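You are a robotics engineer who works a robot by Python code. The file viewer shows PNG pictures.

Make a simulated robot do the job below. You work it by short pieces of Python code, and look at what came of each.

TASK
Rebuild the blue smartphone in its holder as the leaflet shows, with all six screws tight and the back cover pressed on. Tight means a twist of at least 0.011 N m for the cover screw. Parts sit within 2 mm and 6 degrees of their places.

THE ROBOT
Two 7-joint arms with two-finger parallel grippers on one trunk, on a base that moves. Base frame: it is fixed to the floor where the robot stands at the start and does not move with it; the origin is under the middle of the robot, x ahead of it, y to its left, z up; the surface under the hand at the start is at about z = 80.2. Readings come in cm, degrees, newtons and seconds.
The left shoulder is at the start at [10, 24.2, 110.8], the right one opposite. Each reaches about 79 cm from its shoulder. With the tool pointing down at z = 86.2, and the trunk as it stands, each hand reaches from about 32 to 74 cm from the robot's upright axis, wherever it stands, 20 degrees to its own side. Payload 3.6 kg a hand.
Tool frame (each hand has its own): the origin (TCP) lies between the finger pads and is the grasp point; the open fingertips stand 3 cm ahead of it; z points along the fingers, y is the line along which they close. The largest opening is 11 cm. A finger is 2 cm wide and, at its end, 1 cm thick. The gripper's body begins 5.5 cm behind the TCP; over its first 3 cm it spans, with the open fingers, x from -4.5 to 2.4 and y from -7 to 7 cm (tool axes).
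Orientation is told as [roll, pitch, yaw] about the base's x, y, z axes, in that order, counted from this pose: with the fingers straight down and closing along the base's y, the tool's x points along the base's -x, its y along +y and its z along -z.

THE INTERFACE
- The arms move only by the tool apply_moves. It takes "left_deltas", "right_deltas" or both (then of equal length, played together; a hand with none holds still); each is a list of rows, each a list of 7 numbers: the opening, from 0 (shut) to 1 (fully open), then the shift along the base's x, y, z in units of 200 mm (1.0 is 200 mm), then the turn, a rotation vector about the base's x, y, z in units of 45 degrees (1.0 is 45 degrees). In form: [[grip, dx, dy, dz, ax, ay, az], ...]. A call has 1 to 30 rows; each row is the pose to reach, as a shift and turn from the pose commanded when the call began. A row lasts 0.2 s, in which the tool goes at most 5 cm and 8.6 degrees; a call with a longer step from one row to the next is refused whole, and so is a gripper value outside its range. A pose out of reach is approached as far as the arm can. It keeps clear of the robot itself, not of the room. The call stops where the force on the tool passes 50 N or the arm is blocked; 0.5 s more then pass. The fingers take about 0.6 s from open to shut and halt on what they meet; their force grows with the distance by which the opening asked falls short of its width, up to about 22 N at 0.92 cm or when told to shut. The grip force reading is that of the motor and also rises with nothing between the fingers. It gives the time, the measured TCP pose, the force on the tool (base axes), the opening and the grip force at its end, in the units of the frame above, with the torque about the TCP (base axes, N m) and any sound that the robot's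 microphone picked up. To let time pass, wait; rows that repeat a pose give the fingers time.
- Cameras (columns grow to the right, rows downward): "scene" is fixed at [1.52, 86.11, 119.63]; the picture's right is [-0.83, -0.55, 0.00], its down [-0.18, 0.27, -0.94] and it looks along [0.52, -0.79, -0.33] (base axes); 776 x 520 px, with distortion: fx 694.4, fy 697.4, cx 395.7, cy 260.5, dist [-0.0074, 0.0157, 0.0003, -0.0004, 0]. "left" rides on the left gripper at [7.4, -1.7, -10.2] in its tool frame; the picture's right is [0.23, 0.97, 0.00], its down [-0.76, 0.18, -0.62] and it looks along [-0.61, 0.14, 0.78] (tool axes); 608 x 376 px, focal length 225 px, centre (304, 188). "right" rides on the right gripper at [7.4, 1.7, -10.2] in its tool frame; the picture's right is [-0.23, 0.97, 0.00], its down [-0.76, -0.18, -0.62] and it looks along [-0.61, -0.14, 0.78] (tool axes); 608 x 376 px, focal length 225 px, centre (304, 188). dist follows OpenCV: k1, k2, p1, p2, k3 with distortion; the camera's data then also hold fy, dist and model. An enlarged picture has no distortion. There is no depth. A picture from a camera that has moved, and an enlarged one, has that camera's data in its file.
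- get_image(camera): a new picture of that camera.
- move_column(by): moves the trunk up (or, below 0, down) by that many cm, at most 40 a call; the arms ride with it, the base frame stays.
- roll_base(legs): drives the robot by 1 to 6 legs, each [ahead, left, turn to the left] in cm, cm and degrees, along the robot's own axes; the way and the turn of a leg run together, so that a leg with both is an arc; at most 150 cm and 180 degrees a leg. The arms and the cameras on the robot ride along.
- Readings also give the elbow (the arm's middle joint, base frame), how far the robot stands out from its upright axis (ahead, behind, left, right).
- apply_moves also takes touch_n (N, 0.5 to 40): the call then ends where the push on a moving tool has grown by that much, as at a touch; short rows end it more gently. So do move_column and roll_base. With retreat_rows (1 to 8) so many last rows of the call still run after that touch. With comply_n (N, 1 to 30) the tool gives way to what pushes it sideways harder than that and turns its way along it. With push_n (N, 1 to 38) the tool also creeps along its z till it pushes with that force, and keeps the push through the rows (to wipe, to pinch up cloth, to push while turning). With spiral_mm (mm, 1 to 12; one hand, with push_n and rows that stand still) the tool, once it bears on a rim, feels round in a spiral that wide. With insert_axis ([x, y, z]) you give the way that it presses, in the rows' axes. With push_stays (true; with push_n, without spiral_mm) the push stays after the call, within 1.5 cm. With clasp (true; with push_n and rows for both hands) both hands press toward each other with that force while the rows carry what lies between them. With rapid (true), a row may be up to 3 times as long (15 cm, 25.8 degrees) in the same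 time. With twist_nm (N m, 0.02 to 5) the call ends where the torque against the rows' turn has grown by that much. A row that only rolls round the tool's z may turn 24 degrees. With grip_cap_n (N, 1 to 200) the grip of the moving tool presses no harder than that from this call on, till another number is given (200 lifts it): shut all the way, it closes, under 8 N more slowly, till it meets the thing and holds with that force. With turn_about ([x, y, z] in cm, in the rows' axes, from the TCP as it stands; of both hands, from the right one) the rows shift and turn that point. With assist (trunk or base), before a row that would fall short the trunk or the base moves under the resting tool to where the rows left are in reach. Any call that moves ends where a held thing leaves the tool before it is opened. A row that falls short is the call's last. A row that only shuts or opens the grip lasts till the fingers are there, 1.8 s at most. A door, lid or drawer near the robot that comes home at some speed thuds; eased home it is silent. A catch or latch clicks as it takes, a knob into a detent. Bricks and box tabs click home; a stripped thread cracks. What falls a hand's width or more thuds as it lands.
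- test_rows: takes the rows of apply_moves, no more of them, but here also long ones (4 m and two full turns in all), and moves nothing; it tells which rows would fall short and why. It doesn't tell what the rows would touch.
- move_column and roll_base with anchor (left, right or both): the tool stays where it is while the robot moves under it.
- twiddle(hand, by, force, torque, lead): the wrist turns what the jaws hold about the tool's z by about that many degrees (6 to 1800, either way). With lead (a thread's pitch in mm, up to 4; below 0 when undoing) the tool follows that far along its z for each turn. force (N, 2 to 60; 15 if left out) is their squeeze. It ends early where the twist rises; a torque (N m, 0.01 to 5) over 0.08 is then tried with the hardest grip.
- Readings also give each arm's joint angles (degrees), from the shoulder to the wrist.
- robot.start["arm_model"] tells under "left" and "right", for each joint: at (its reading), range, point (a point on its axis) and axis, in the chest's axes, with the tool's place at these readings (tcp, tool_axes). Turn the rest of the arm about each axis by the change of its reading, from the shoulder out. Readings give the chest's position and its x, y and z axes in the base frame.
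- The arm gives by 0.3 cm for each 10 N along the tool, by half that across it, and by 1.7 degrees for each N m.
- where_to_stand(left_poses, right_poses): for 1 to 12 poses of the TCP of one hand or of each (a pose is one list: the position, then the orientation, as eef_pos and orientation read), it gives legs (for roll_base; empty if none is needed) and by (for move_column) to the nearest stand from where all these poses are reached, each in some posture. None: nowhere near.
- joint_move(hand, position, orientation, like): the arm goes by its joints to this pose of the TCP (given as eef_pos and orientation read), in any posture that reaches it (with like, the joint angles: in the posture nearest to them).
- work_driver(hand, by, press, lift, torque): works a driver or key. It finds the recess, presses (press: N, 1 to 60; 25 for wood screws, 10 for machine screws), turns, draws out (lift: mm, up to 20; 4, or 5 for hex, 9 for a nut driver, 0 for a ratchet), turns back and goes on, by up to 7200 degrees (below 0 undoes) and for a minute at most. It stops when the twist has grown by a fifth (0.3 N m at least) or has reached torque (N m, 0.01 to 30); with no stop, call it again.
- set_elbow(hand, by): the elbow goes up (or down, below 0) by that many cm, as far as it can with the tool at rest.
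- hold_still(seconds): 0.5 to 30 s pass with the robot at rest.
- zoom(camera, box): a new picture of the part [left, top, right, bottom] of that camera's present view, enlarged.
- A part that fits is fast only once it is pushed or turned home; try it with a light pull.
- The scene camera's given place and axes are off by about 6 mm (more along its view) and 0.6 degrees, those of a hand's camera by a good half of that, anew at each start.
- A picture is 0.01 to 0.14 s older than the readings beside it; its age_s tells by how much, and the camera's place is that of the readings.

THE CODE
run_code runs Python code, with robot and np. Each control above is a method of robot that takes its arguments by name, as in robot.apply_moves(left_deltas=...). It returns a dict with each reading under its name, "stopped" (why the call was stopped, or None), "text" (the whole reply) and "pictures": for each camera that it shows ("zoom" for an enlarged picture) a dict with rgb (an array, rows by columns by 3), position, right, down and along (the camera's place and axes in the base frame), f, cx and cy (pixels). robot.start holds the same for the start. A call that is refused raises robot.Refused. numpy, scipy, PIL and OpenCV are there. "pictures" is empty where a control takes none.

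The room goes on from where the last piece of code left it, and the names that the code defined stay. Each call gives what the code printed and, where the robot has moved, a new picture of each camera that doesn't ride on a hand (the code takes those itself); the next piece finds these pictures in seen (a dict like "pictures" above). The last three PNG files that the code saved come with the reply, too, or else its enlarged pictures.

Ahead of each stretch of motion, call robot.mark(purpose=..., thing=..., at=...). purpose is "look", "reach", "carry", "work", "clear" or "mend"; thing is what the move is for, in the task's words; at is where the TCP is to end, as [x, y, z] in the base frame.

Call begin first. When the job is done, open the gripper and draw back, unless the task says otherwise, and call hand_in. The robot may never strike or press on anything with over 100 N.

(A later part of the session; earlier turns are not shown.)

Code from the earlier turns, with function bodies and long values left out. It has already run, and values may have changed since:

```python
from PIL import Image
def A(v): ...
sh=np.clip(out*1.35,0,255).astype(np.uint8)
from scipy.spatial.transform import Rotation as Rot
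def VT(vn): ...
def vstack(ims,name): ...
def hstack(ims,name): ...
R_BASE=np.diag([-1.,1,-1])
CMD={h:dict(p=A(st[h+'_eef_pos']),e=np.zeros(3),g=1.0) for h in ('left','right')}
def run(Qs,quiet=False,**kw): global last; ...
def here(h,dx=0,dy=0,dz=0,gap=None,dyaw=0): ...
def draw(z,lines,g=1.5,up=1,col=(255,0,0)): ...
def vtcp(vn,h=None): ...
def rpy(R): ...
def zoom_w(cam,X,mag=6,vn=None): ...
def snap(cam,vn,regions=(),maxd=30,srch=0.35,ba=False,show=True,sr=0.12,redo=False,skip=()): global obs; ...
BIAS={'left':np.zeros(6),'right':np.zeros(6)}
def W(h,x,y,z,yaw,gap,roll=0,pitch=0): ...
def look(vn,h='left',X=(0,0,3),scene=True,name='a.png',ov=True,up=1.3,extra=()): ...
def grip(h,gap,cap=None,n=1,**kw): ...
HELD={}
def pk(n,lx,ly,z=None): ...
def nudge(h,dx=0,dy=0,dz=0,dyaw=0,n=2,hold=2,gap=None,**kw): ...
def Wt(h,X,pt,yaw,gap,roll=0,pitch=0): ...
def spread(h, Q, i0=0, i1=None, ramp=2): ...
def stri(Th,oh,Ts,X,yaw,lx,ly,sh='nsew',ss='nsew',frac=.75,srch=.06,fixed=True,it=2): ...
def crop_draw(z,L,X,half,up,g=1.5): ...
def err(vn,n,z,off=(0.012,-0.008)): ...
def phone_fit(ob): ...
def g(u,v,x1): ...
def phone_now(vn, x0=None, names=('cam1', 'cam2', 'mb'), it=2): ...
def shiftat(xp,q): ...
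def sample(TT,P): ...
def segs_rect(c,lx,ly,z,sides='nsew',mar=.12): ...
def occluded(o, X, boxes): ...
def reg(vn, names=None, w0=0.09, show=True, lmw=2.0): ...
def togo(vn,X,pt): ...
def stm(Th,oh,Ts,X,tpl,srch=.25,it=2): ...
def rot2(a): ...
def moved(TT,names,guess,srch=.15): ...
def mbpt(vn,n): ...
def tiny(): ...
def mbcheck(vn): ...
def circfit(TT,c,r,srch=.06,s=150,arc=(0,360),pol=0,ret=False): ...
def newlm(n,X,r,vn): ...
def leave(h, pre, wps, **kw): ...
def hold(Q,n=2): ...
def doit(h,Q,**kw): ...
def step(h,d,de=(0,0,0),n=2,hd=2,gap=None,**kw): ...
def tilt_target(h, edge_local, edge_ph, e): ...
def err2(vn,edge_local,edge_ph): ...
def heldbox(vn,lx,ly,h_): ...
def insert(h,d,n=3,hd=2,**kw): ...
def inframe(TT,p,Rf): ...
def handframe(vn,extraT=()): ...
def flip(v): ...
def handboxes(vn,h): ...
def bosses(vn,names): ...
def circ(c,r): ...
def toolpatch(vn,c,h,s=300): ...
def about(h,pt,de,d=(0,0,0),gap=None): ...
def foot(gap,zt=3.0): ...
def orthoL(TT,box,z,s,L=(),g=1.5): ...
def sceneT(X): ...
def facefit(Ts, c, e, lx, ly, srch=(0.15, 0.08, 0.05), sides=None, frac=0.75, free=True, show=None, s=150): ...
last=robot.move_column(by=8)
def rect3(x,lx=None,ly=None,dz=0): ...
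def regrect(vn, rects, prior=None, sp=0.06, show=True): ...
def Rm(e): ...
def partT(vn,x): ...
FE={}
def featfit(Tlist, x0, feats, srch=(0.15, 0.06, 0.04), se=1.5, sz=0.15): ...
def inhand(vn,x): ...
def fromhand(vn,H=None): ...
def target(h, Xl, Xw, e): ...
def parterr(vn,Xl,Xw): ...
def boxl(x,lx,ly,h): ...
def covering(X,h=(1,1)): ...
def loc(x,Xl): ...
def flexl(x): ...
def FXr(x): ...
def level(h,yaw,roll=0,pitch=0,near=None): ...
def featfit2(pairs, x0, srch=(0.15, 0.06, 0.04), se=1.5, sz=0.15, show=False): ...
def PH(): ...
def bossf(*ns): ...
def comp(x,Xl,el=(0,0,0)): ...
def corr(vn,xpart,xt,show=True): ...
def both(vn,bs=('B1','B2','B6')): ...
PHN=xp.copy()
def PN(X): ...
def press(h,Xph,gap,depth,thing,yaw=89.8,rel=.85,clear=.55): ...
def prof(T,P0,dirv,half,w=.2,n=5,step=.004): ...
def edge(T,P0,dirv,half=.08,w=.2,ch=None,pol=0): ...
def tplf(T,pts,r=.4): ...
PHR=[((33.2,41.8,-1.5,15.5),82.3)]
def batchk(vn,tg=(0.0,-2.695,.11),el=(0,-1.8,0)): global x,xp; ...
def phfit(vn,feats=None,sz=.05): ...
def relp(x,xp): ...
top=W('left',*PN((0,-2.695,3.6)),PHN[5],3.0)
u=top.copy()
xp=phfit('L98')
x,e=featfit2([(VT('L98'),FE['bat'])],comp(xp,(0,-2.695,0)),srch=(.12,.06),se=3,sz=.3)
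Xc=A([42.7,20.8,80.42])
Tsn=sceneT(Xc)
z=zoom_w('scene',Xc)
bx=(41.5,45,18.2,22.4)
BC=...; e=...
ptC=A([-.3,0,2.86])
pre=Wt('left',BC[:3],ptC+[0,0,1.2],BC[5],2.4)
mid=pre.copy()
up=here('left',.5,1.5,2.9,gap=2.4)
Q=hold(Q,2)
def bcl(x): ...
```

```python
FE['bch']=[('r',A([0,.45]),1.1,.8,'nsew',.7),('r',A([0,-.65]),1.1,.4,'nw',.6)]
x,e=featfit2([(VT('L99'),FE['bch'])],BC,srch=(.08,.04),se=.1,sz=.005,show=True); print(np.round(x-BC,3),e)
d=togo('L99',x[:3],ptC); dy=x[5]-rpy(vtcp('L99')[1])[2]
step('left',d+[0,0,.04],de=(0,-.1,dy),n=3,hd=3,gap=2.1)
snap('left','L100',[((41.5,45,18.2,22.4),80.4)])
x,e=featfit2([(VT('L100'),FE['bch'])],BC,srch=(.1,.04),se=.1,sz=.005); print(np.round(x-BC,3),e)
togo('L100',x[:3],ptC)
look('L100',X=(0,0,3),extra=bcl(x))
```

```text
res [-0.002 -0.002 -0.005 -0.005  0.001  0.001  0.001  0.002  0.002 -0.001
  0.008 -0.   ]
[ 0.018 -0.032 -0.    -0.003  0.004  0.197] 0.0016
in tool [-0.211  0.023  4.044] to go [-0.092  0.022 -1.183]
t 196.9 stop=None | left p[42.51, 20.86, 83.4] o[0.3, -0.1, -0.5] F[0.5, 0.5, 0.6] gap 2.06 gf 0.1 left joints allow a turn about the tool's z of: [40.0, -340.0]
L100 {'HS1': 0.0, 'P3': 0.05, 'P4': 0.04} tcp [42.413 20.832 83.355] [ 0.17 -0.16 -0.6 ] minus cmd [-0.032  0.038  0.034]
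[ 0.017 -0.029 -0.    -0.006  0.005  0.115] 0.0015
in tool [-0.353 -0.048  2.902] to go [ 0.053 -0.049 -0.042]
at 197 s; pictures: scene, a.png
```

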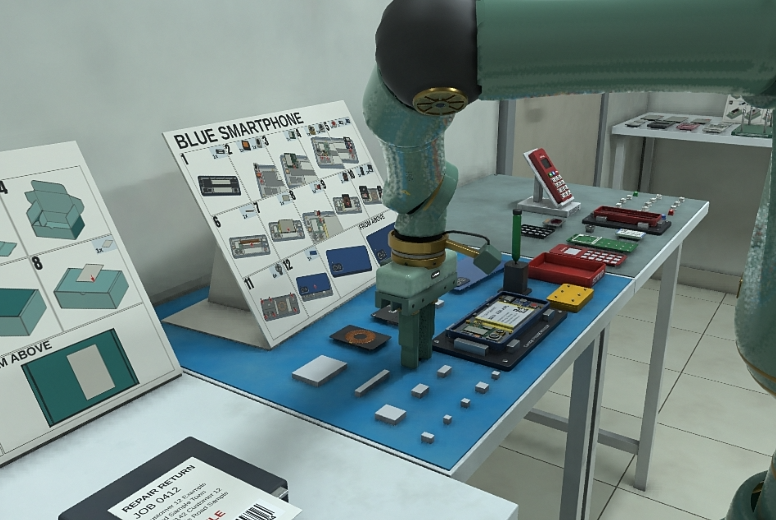

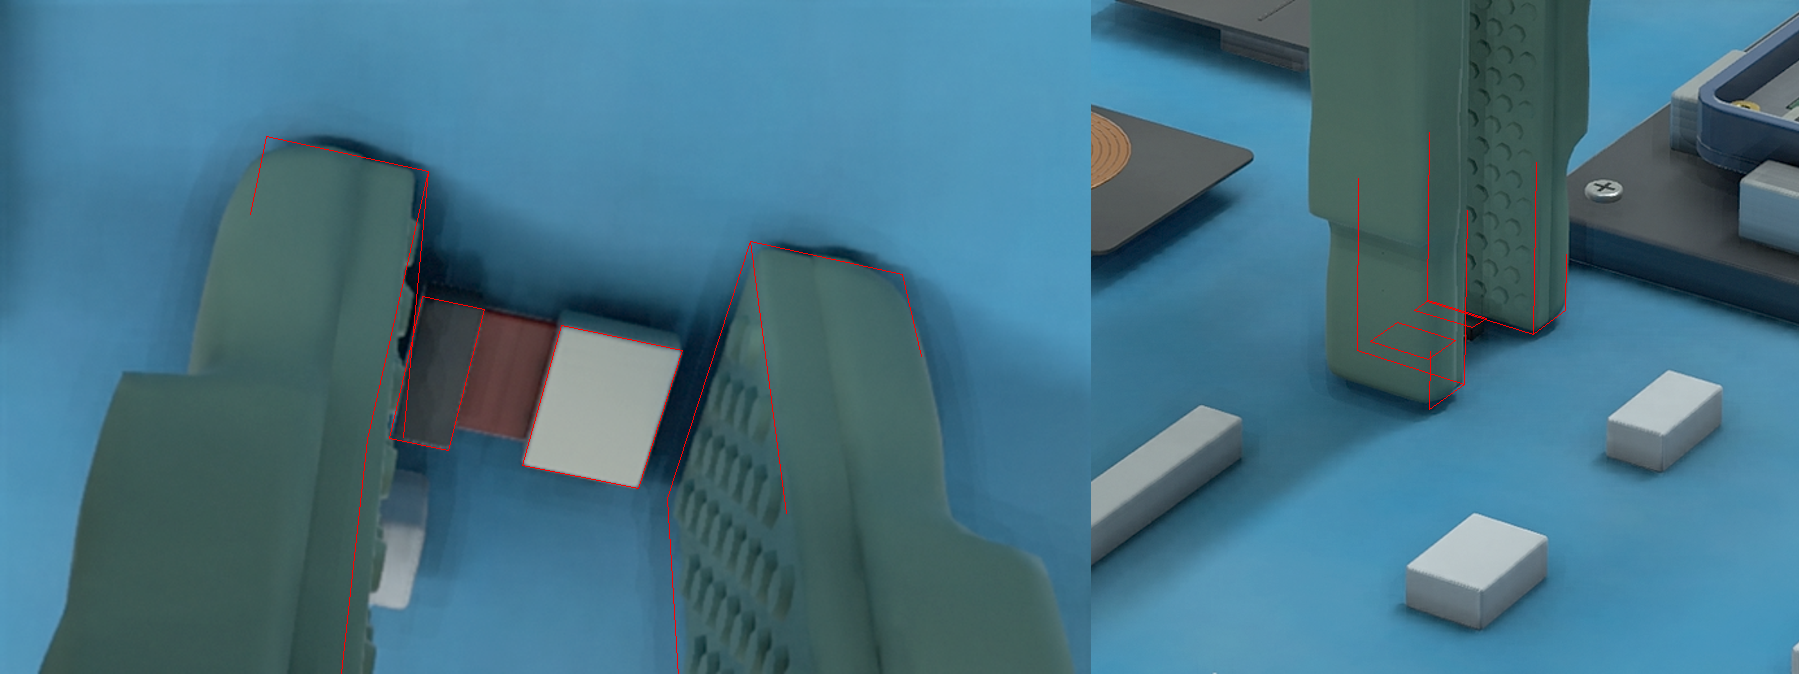

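```python
run({'left':A([here('left',0,-.03,-.03,gap=0)]*5)},grip_cap_n=4)
if last['left_finger_gap']>1.8: grip('left',0,cap=4)
snap('left','L101',[((41.5,45,18.2,22.4),80.4)])
FE['bch']=[('r',A([0,.45]),1.1,.8,'nse',.7),('r',A([0,-.65]),1.1,.4,'w',.6)]
x,e=featfit2([(VT('L101'),FE['bch'])],BC,srch=(.12,.04),se=.1,sz=.005); print(np.round(x-BC,3),e)
pt,Rh=inhand('L101',x); print(np.round(pt,3),np.round(Rot.from_matrix(R_BASE@Rh).as_euler('xyz',degrees=True),2))
look('L101',X=(0,0,3),extra=bcl(x))
```

```text
t 198.3 stop=None | left p[42.51, 20.81, 83.4] o[0.3, 0.0, -0.5] F[0.2, 0.9, -0.3] gap 1.68 gf 4.6 left joints allow a turn about the tool's z of: [40.0, -340.0]
L101 {'HS1': 0.0, 'P3': 0.04, 'P4': 0.04} tcp [42.413 20.774 83.352] [ 0.16 -0.09 -0.62] minus cmd [-0.032  0.009  0.061]
[ 0.026 -0.065  0.     0.004 -0.002  0.544] 0.002
[-0.365 -0.025  2.898] [-0.14  0.08  0.29]
at 198 s; pictures: scene, a.png
```

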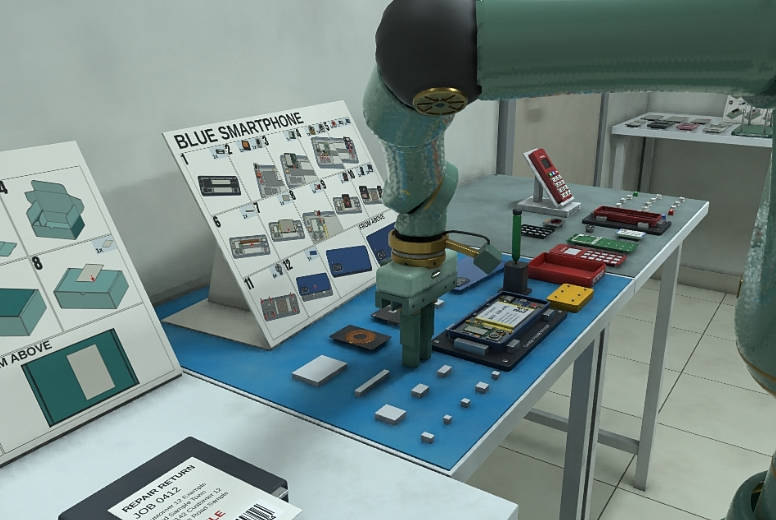

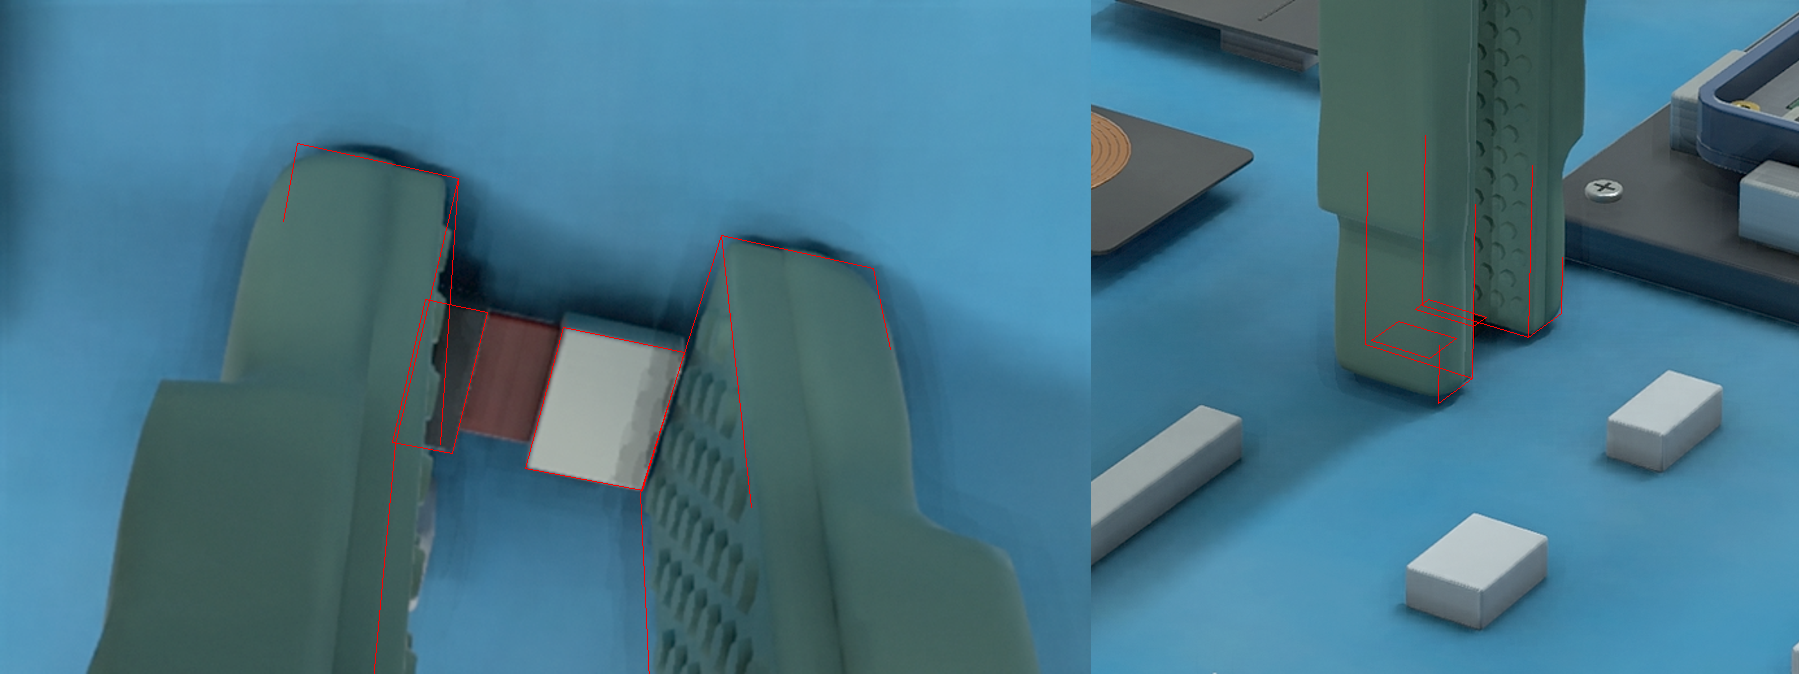

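```python
HELD['left']=dict(pt=pt,R=R_BASE.T.copy(),dyaw=0,box=(A([-.6,-.9,-.05]),A([.6,.9,.25])))
eP=level('left',PHN[5],-2,0); print(eP)
BIAS['left']=A([0.05,-0.04,-0.06,0.15,0,0.1])
TC=(1.94,1.81,.17)
hov=target('left',(0,0,0),PN(TC)+[0,0,.6],eP)
up=here('left',-.3,-.6,4.4); m2=hov.copy(); m2[:3]+=[0.2,.8,1.6]; up[2]=m2[2]
Q=leave('left',[(-.02,0,.25),(-.08,0,.9)],[up,m2,hov],v=2.6,blend=1.8); Q=spread('left',Q,2,len(Q)-2); Q=hold(Q,3)
print(np.round(Q[:,:4],1))
robot.mark(purpose='carry',thing='battery connector',at=(hov[:3]-[0,0,.6]).tolist())
doit('left',Q)
snap('left','L102',PHR,skip=('mbA','mbB'))
xp=phfit('L102',FE['ph'][:2]+FE['ph'][3:5]+bossf('B6'))
x,e=featfit2([(VT('L102'),FE['bch'])],fromhand('L102'),srch=(.08,.04),se=.1,sz=.005); print(np.round(x-fromhand('L102'),3),e)
d,de=corr('L102',x,comp(xp,TC,(-2,0,0)))
look('L102',X=(0,0,3.5),extra=bcl(x)+bcl(comp(xp,(1.94,1.8,-.3))),ov=False)
```

```text
[-2.          0.         -0.19574678]
[[42.4 20.8 83.5  0.2]
 [42.4 20.8 84.2  0.2]
 [42.3 20.6 85.1 -0.1]
 [42.1 20.1 86.9 -0.4]
 [41.5 18.1 87.6 -0.8]
 [40.8 15.9 87.6 -1.2]
 [40.1 13.6 87.6 -1.6]
 [39.5 11.7 87.5 -1.8]
 [39.2 10.8 86.6 -1.8]
 [39.2 10.5 86.  -1.8]
 [39.2 10.5 86.  -1.8]
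 [39.2 10.5 86.  -1.8]
 [39.2 10.5 86.  -1.8]]
t 201.0 stop=None | left p[39.14, 10.6, 86.05] o[-1.7, 0.2, 0.0] F[0.1, 0.3, 1.1] gap 1.68 gf 5.4 left joints allow a turn about the tool's z of: [50.0, -320.0]
L102 {'HS1': 0.03, 'HS2': 0.03, 'P3': 0.07, 'S1': 0.06} tcp [39.029 10.574 86.145] [-1.92  0.26 -0.13] minus cmd [-0.127  0.068  0.133]
phone [-0.    -0.036  0.013 -0.009 -0.     0.01 ] 0.0013
[ 0.002  0.004 -0.001 -0.004  0.028  0.154] 0.0067
part to go [ 0.088 -0.072 -0.658] [-0.09 -0.29 -0.21] tool [ 0.074 -0.067 -0.66 ] [-0.09 -0.29 -0.21]
at 201 s; pictures: scene, a.png
```

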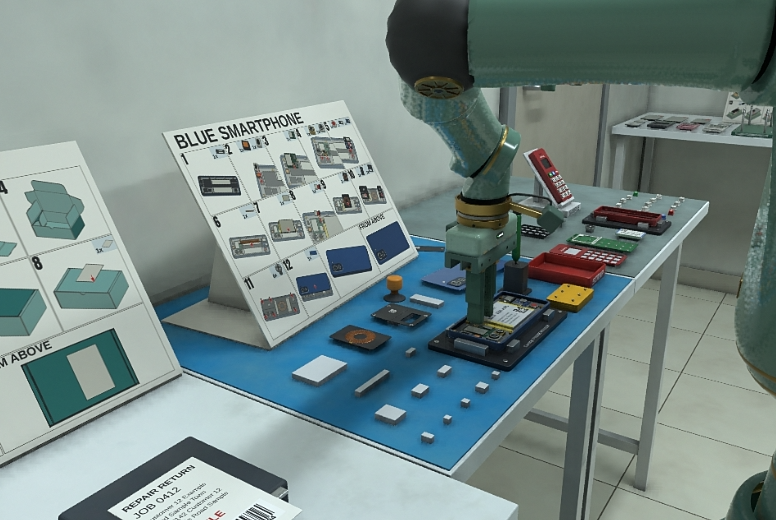

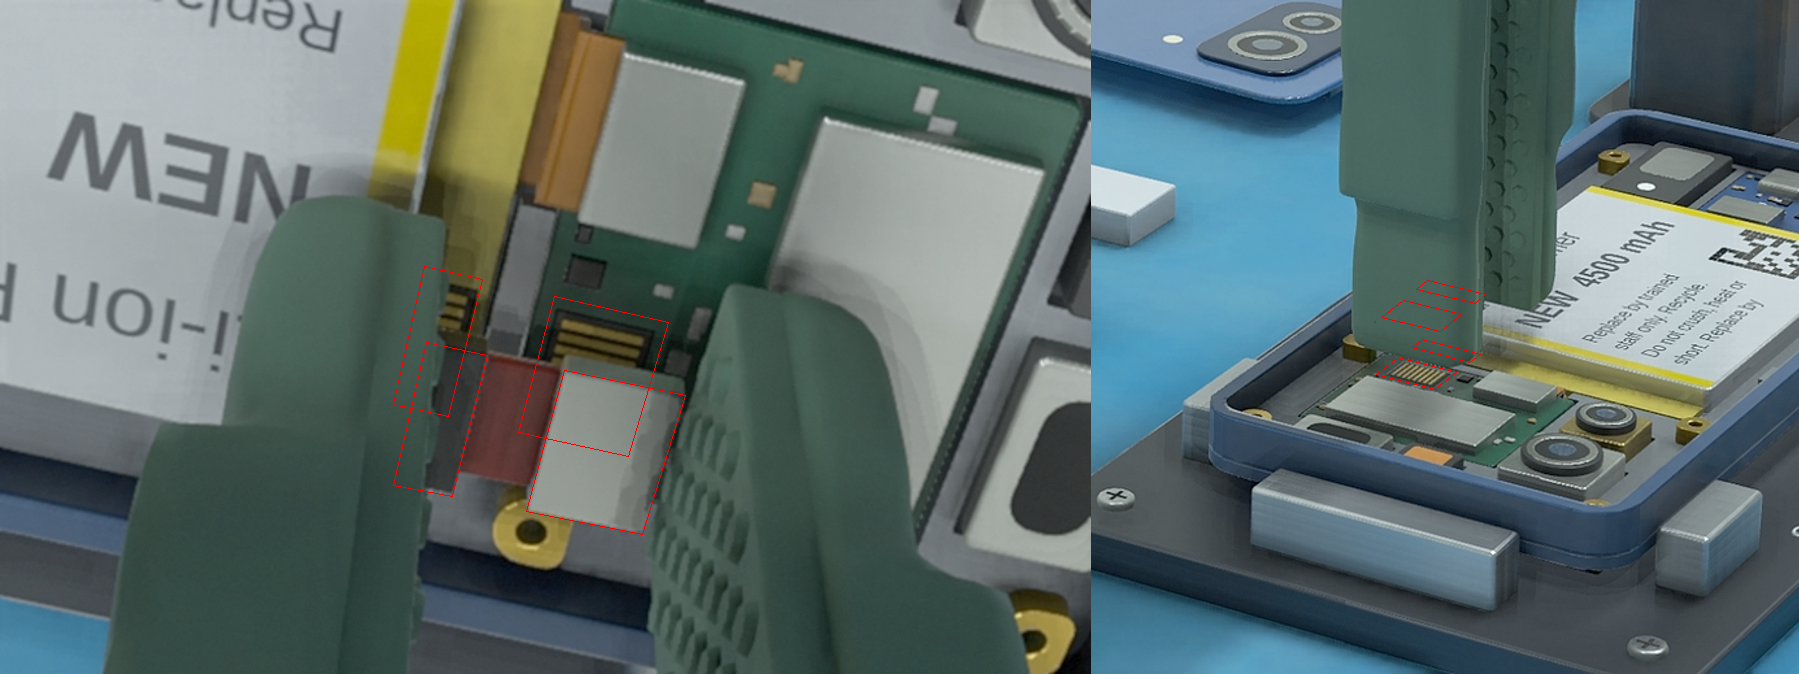

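```python
step('left',d+[-.02,.02,.05],de*[0,1,1],n=3,hd=3); print(last.get('left_mean force'))
FE['pht']=FE['ph'][:2]+FE['ph'][3:5]
snap('left','L103',PHR,skip=('mbA','mbB'),show=False)
xp=phfit('L103',FE['pht']+bossf('B6'))
d,de=corr('L103',fromhand('L103'),comp(xp,TC,(-2,0,0)))
look('L103',X=(0,0,3.5),extra=bcl(comp(xp,(1.94,1.8,-.3))),ov=False)
```

```text
t 202.3 stop=None | left p[39.3, 10.55, 85.41] o[-2.2, -0.1, -0.5] F[0.4, 0.0, 0.5] gap 1.68 gf 4.4 left joints allow a turn about the tool's z of: [50.0, -320.0]
[-0.13, -0.15, 0.13]
phone [-0.001 -0.033  0.014 -0.013 -0.     0.005] 0.0014
part to go [ 0.024  0.027 -0.024] [0.37 0.06 0.44] tool [ 0.026  0.006 -0.023] [0.37 0.06 0.44]
at 202 s; pictures: scene, a.png
```

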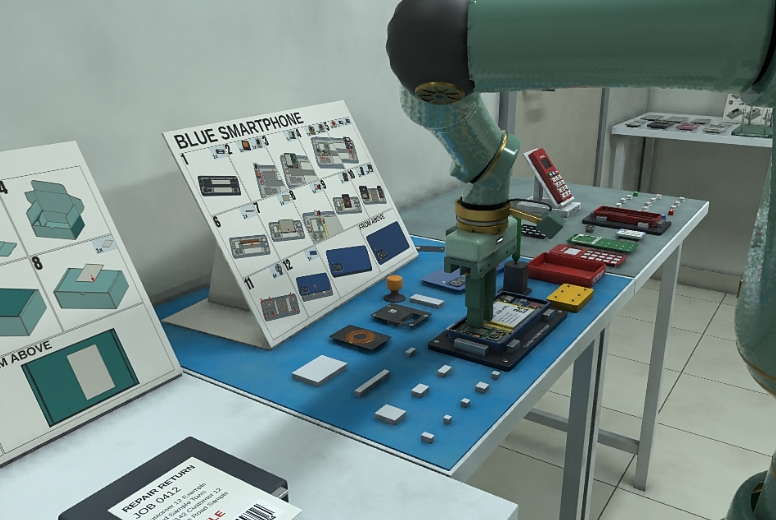

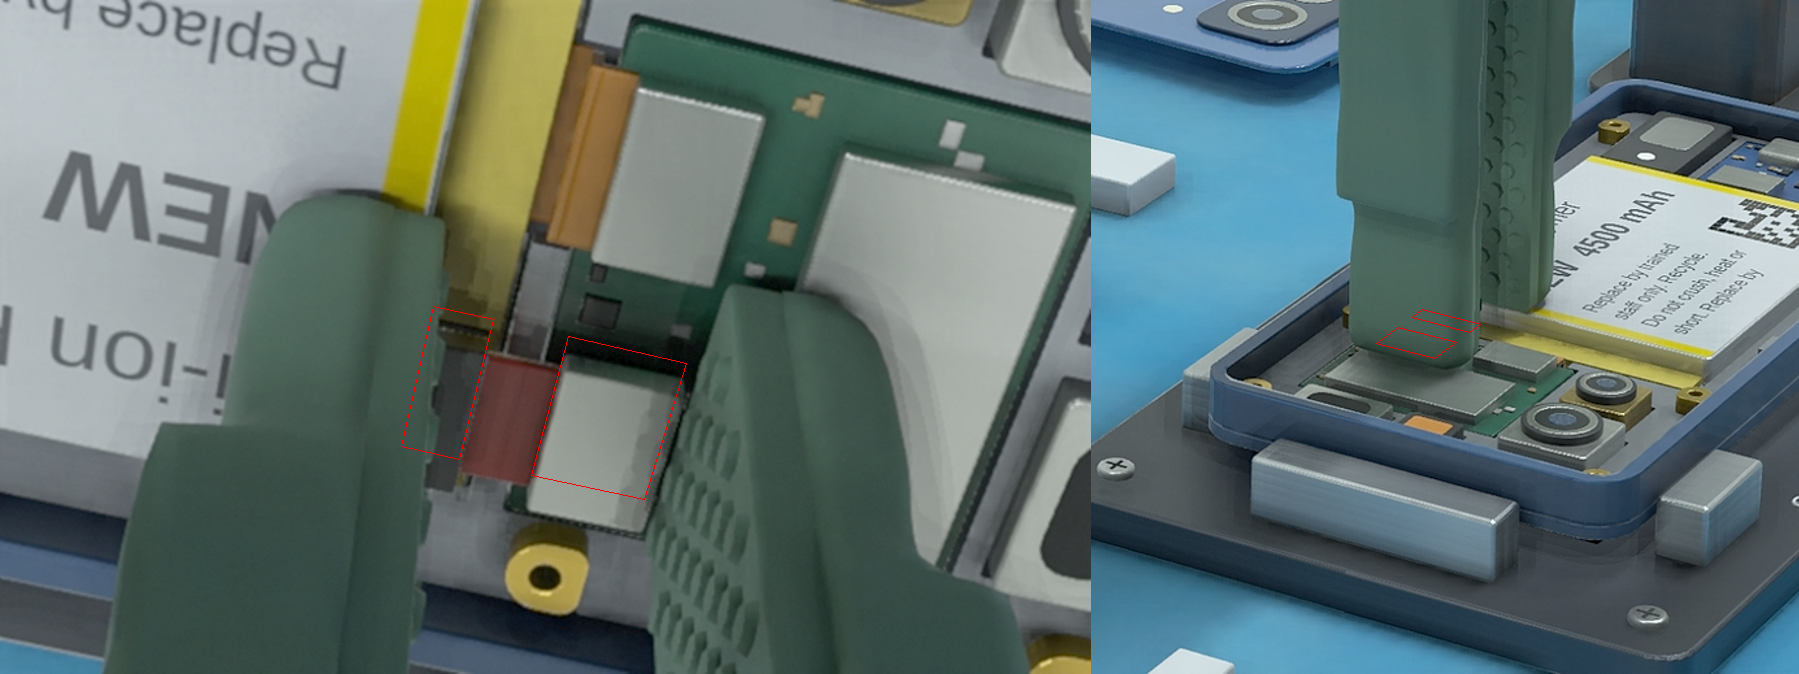

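```python
robot.mark(purpose='clear',thing='battery connector',at=CMD['left']['p'].tolist())
run({'left':A([here('left',.01,.01,0,gap=2.1)]*2)},grip_cap_n=200)
snap('left','L104',PHR,skip=('mbA','mbB'),show=False)
xp=phfit('L104',FE['pht']+bossf('B6'))
x,e=featfit2([(VT('L104'),FE['bch'])],comp(xp,(1.94,1.8,-.08)),srch=(.12,.04),se=.5,sz=.01); print(np.round(relp(x,xp),3),e)
print(np.round(relp(np.r_[vtcp('L104')[0],0,0,0],xp),3))
look('L104',X=(0,0,3.5),extra=bcl(x),ov=False)
```

```text
t 203.1 stop=None | left p[39.32, 10.53, 85.38] o[-1.9, -0.3, -0.5] F[0.0, 0.2, 1.7] gap 2.06 gf 0.0 left joints allow a turn about the tool's z of: [50.0, -320.0]
phone [ 0.001 -0.031  0.012 -0.013 -0.     0.007] 0.0015
[ 1.978  1.791 -0.08  -0.041 -0.179 -0.453] 0.0025
[1.577 1.915 3.056 0.013 0.    0.189]
at 203 s; pictures: scene, a.png
```

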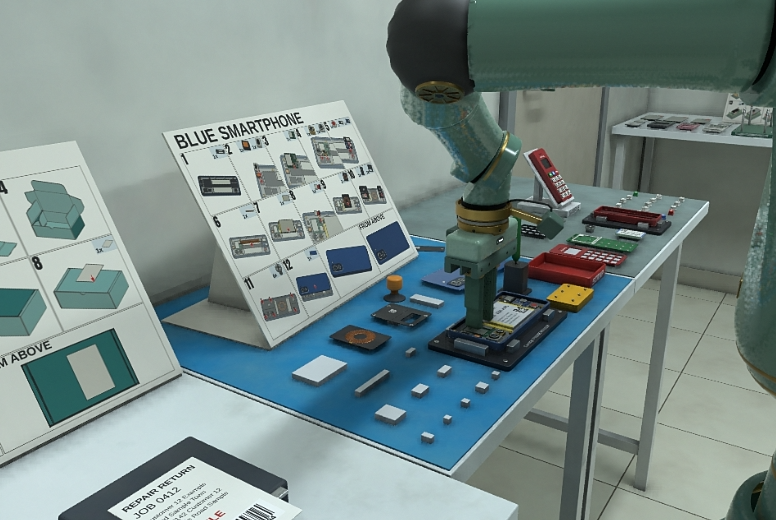

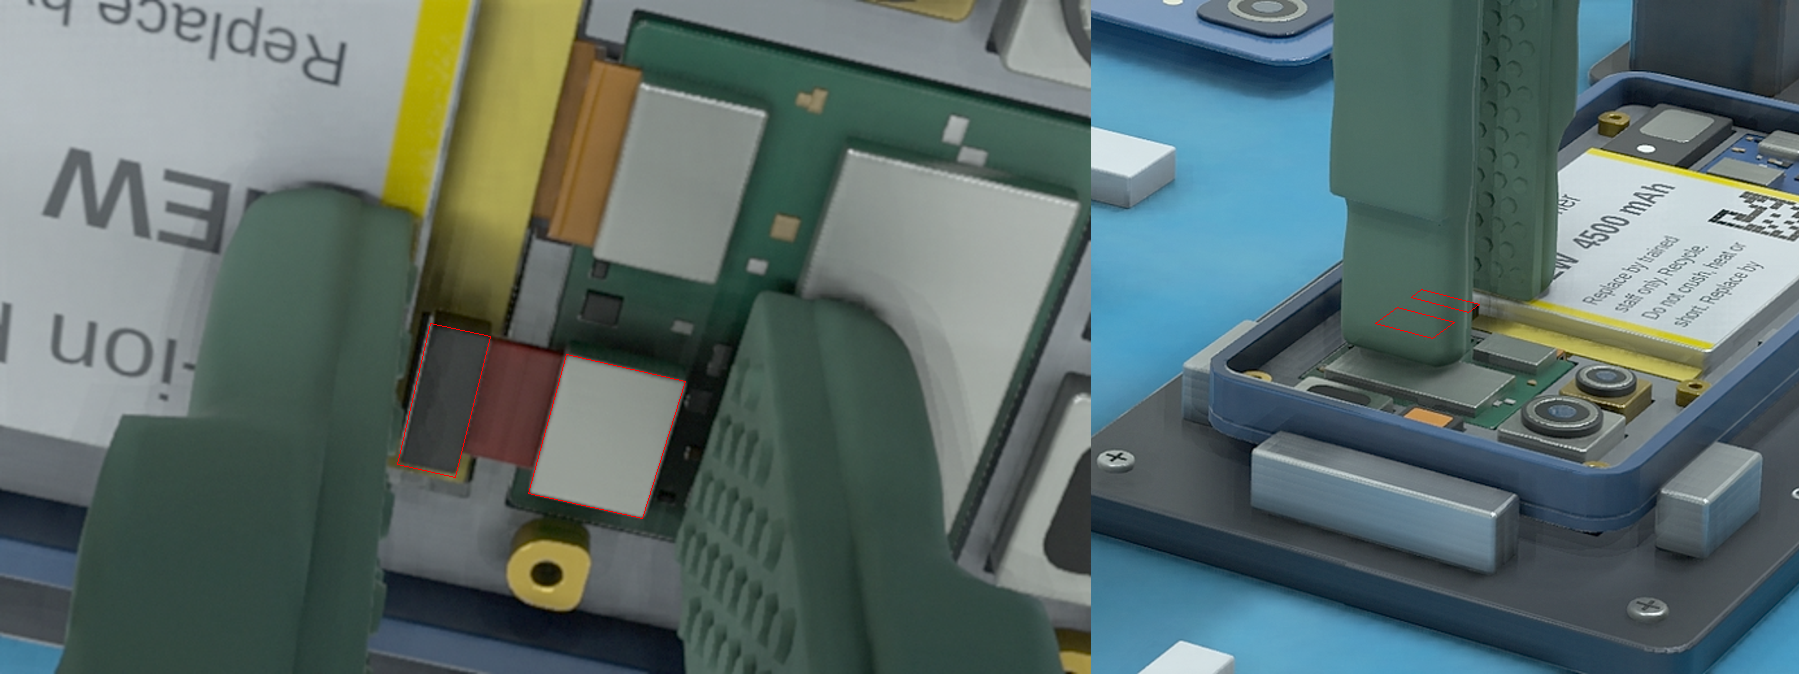

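```python
HELD.pop('left'); PHN[1]-=.03
BIAS['left']=A([0.07,-0.04,-0.07,0.15,0,0.1])
top=Wt('left',PN((2.12,2.05,-.08+.55)),(-1,0,3.03),PHN[5],0,0,3)
robot.mark(purpose='work',thing='battery connector',at=(top[:3]-[0,0,.55]).tolist())
u=here('left',0,0,.4); 
Q=A([u,(u+top)/2,top,top,top]+[top-[0,0,z,0,0,0,0] for z in (.25,.5,.65,.8,.9,.9,.9)]); Q[1,6]=0
doit('left',Q); print(last.get('left_mean force'),last['left_ft_torque'],'HEARD',last.get('heard'))
snap('left','L105',PHR,skip=('mbA','mbB'),show=False)
look('L105',X=(0,0,3.2),ov=False)
```

```text
t 205.6 stop=None | left p[38.86, 10.68, 85.32] o[0.0, 3.0, 0.1] F[-1.9, 1.8, 7.6] gap 0.01 gf 17.2 left joints allow a turn about the tool's z of: [50.0, -330.0] heard: snap
[-1.79, 1.75, 8.53] [0.06, -0.02, 0.03] HEARD snap
at 206 s; pictures: scene, a.png
```

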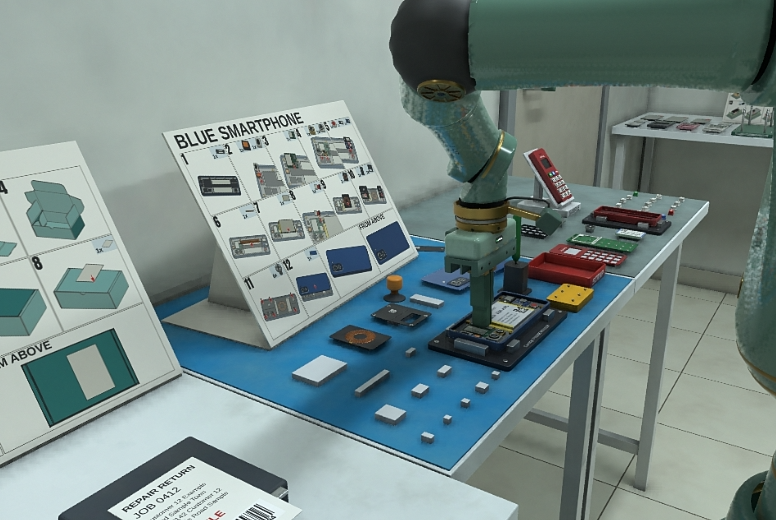

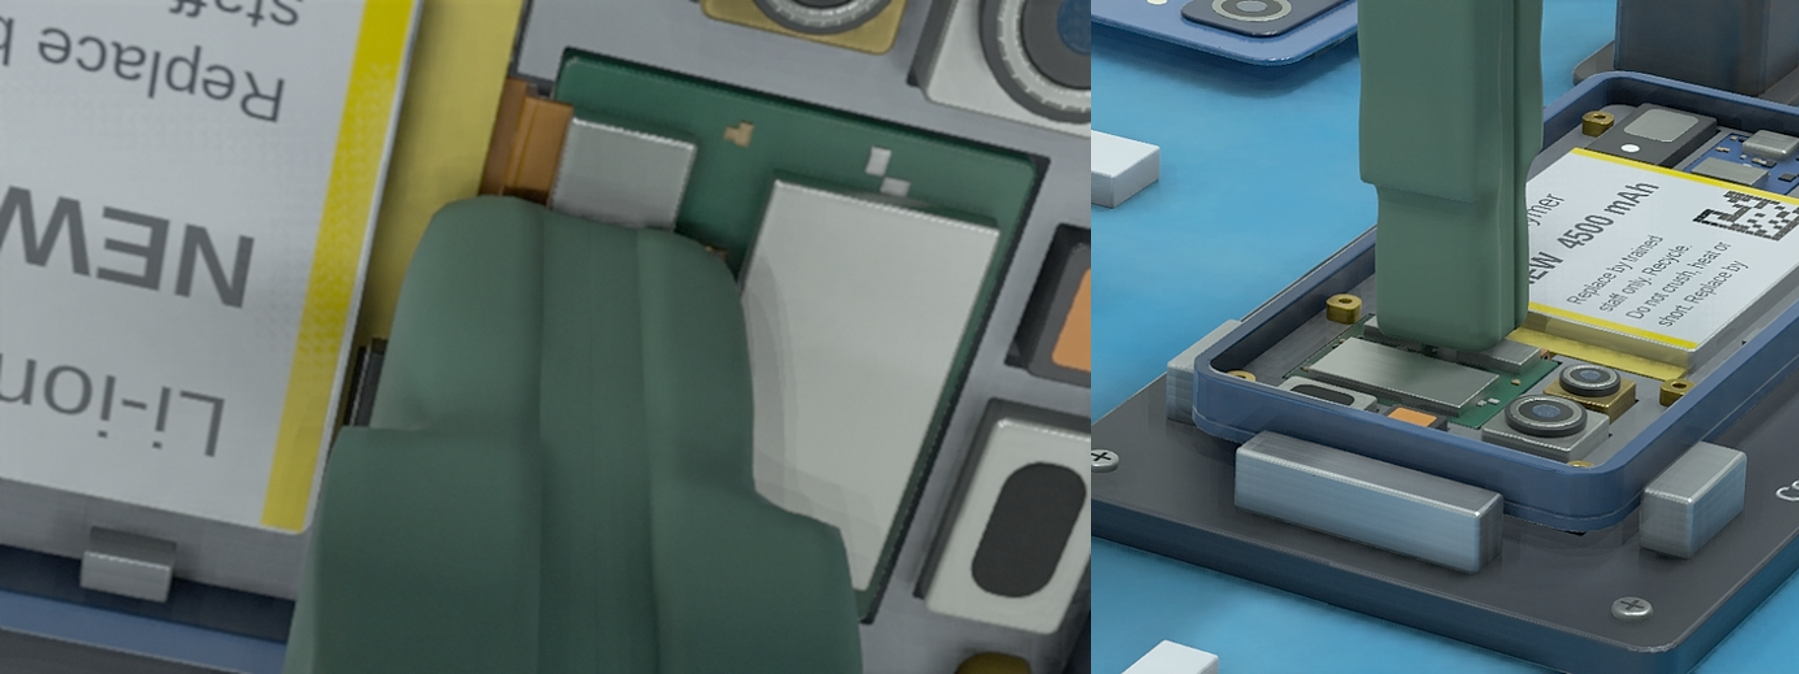

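```python
s_=np.asarray(sh); k=2400/1900
def pan(x0,y0,x1,y1,f=3.2): return Image.fromarray(s_[int(y0*k):int(y1*k),int(x0*k):int(x1*k)]).resize((int((x1-x0)*f),int((y1-y0)*f)),Image.BICUBIC)
vstack([pan(1505,650,1860,880,4.5),pan(40,1060,395,1270,4.5)],'a.png')
Xk=A([51.5,20,81.0]); Tsk=sceneT(Xk); print(covering(Xk,(3.4,2.2)))
z=zoom_w('scene',Xk); hstack([draw(z,[],up=2.3)],'b.png')
bx=(47.4,55.6,17,23)
hstack([orthoL(VT('L0'),bx,81.0,100),orthoL(Tsk,bx,81.0,100),orthoL(VT('L90'),bx,81.0,100)],'c.png')
```

```text
[('L0', [27.0, 21.0, 124.0]), ('R0', [40.0, -6.0, 116.0]), ('L1', [22.0, 21.0, 124.0]), ('L28', [40.0, 4.0, 97.0]), ('L70', [24.0, 19.0, 91.0]), ('L71', [24.0, 19.0, 90.0]), ('L72', [24.0, 19.0, 90.0]), ('L87', [39.0, 2.0, 96.0]), ('L99', [35.0, 19.0, 95.0])]
at 206 s; pictures: a.png, b.png, c.png
```

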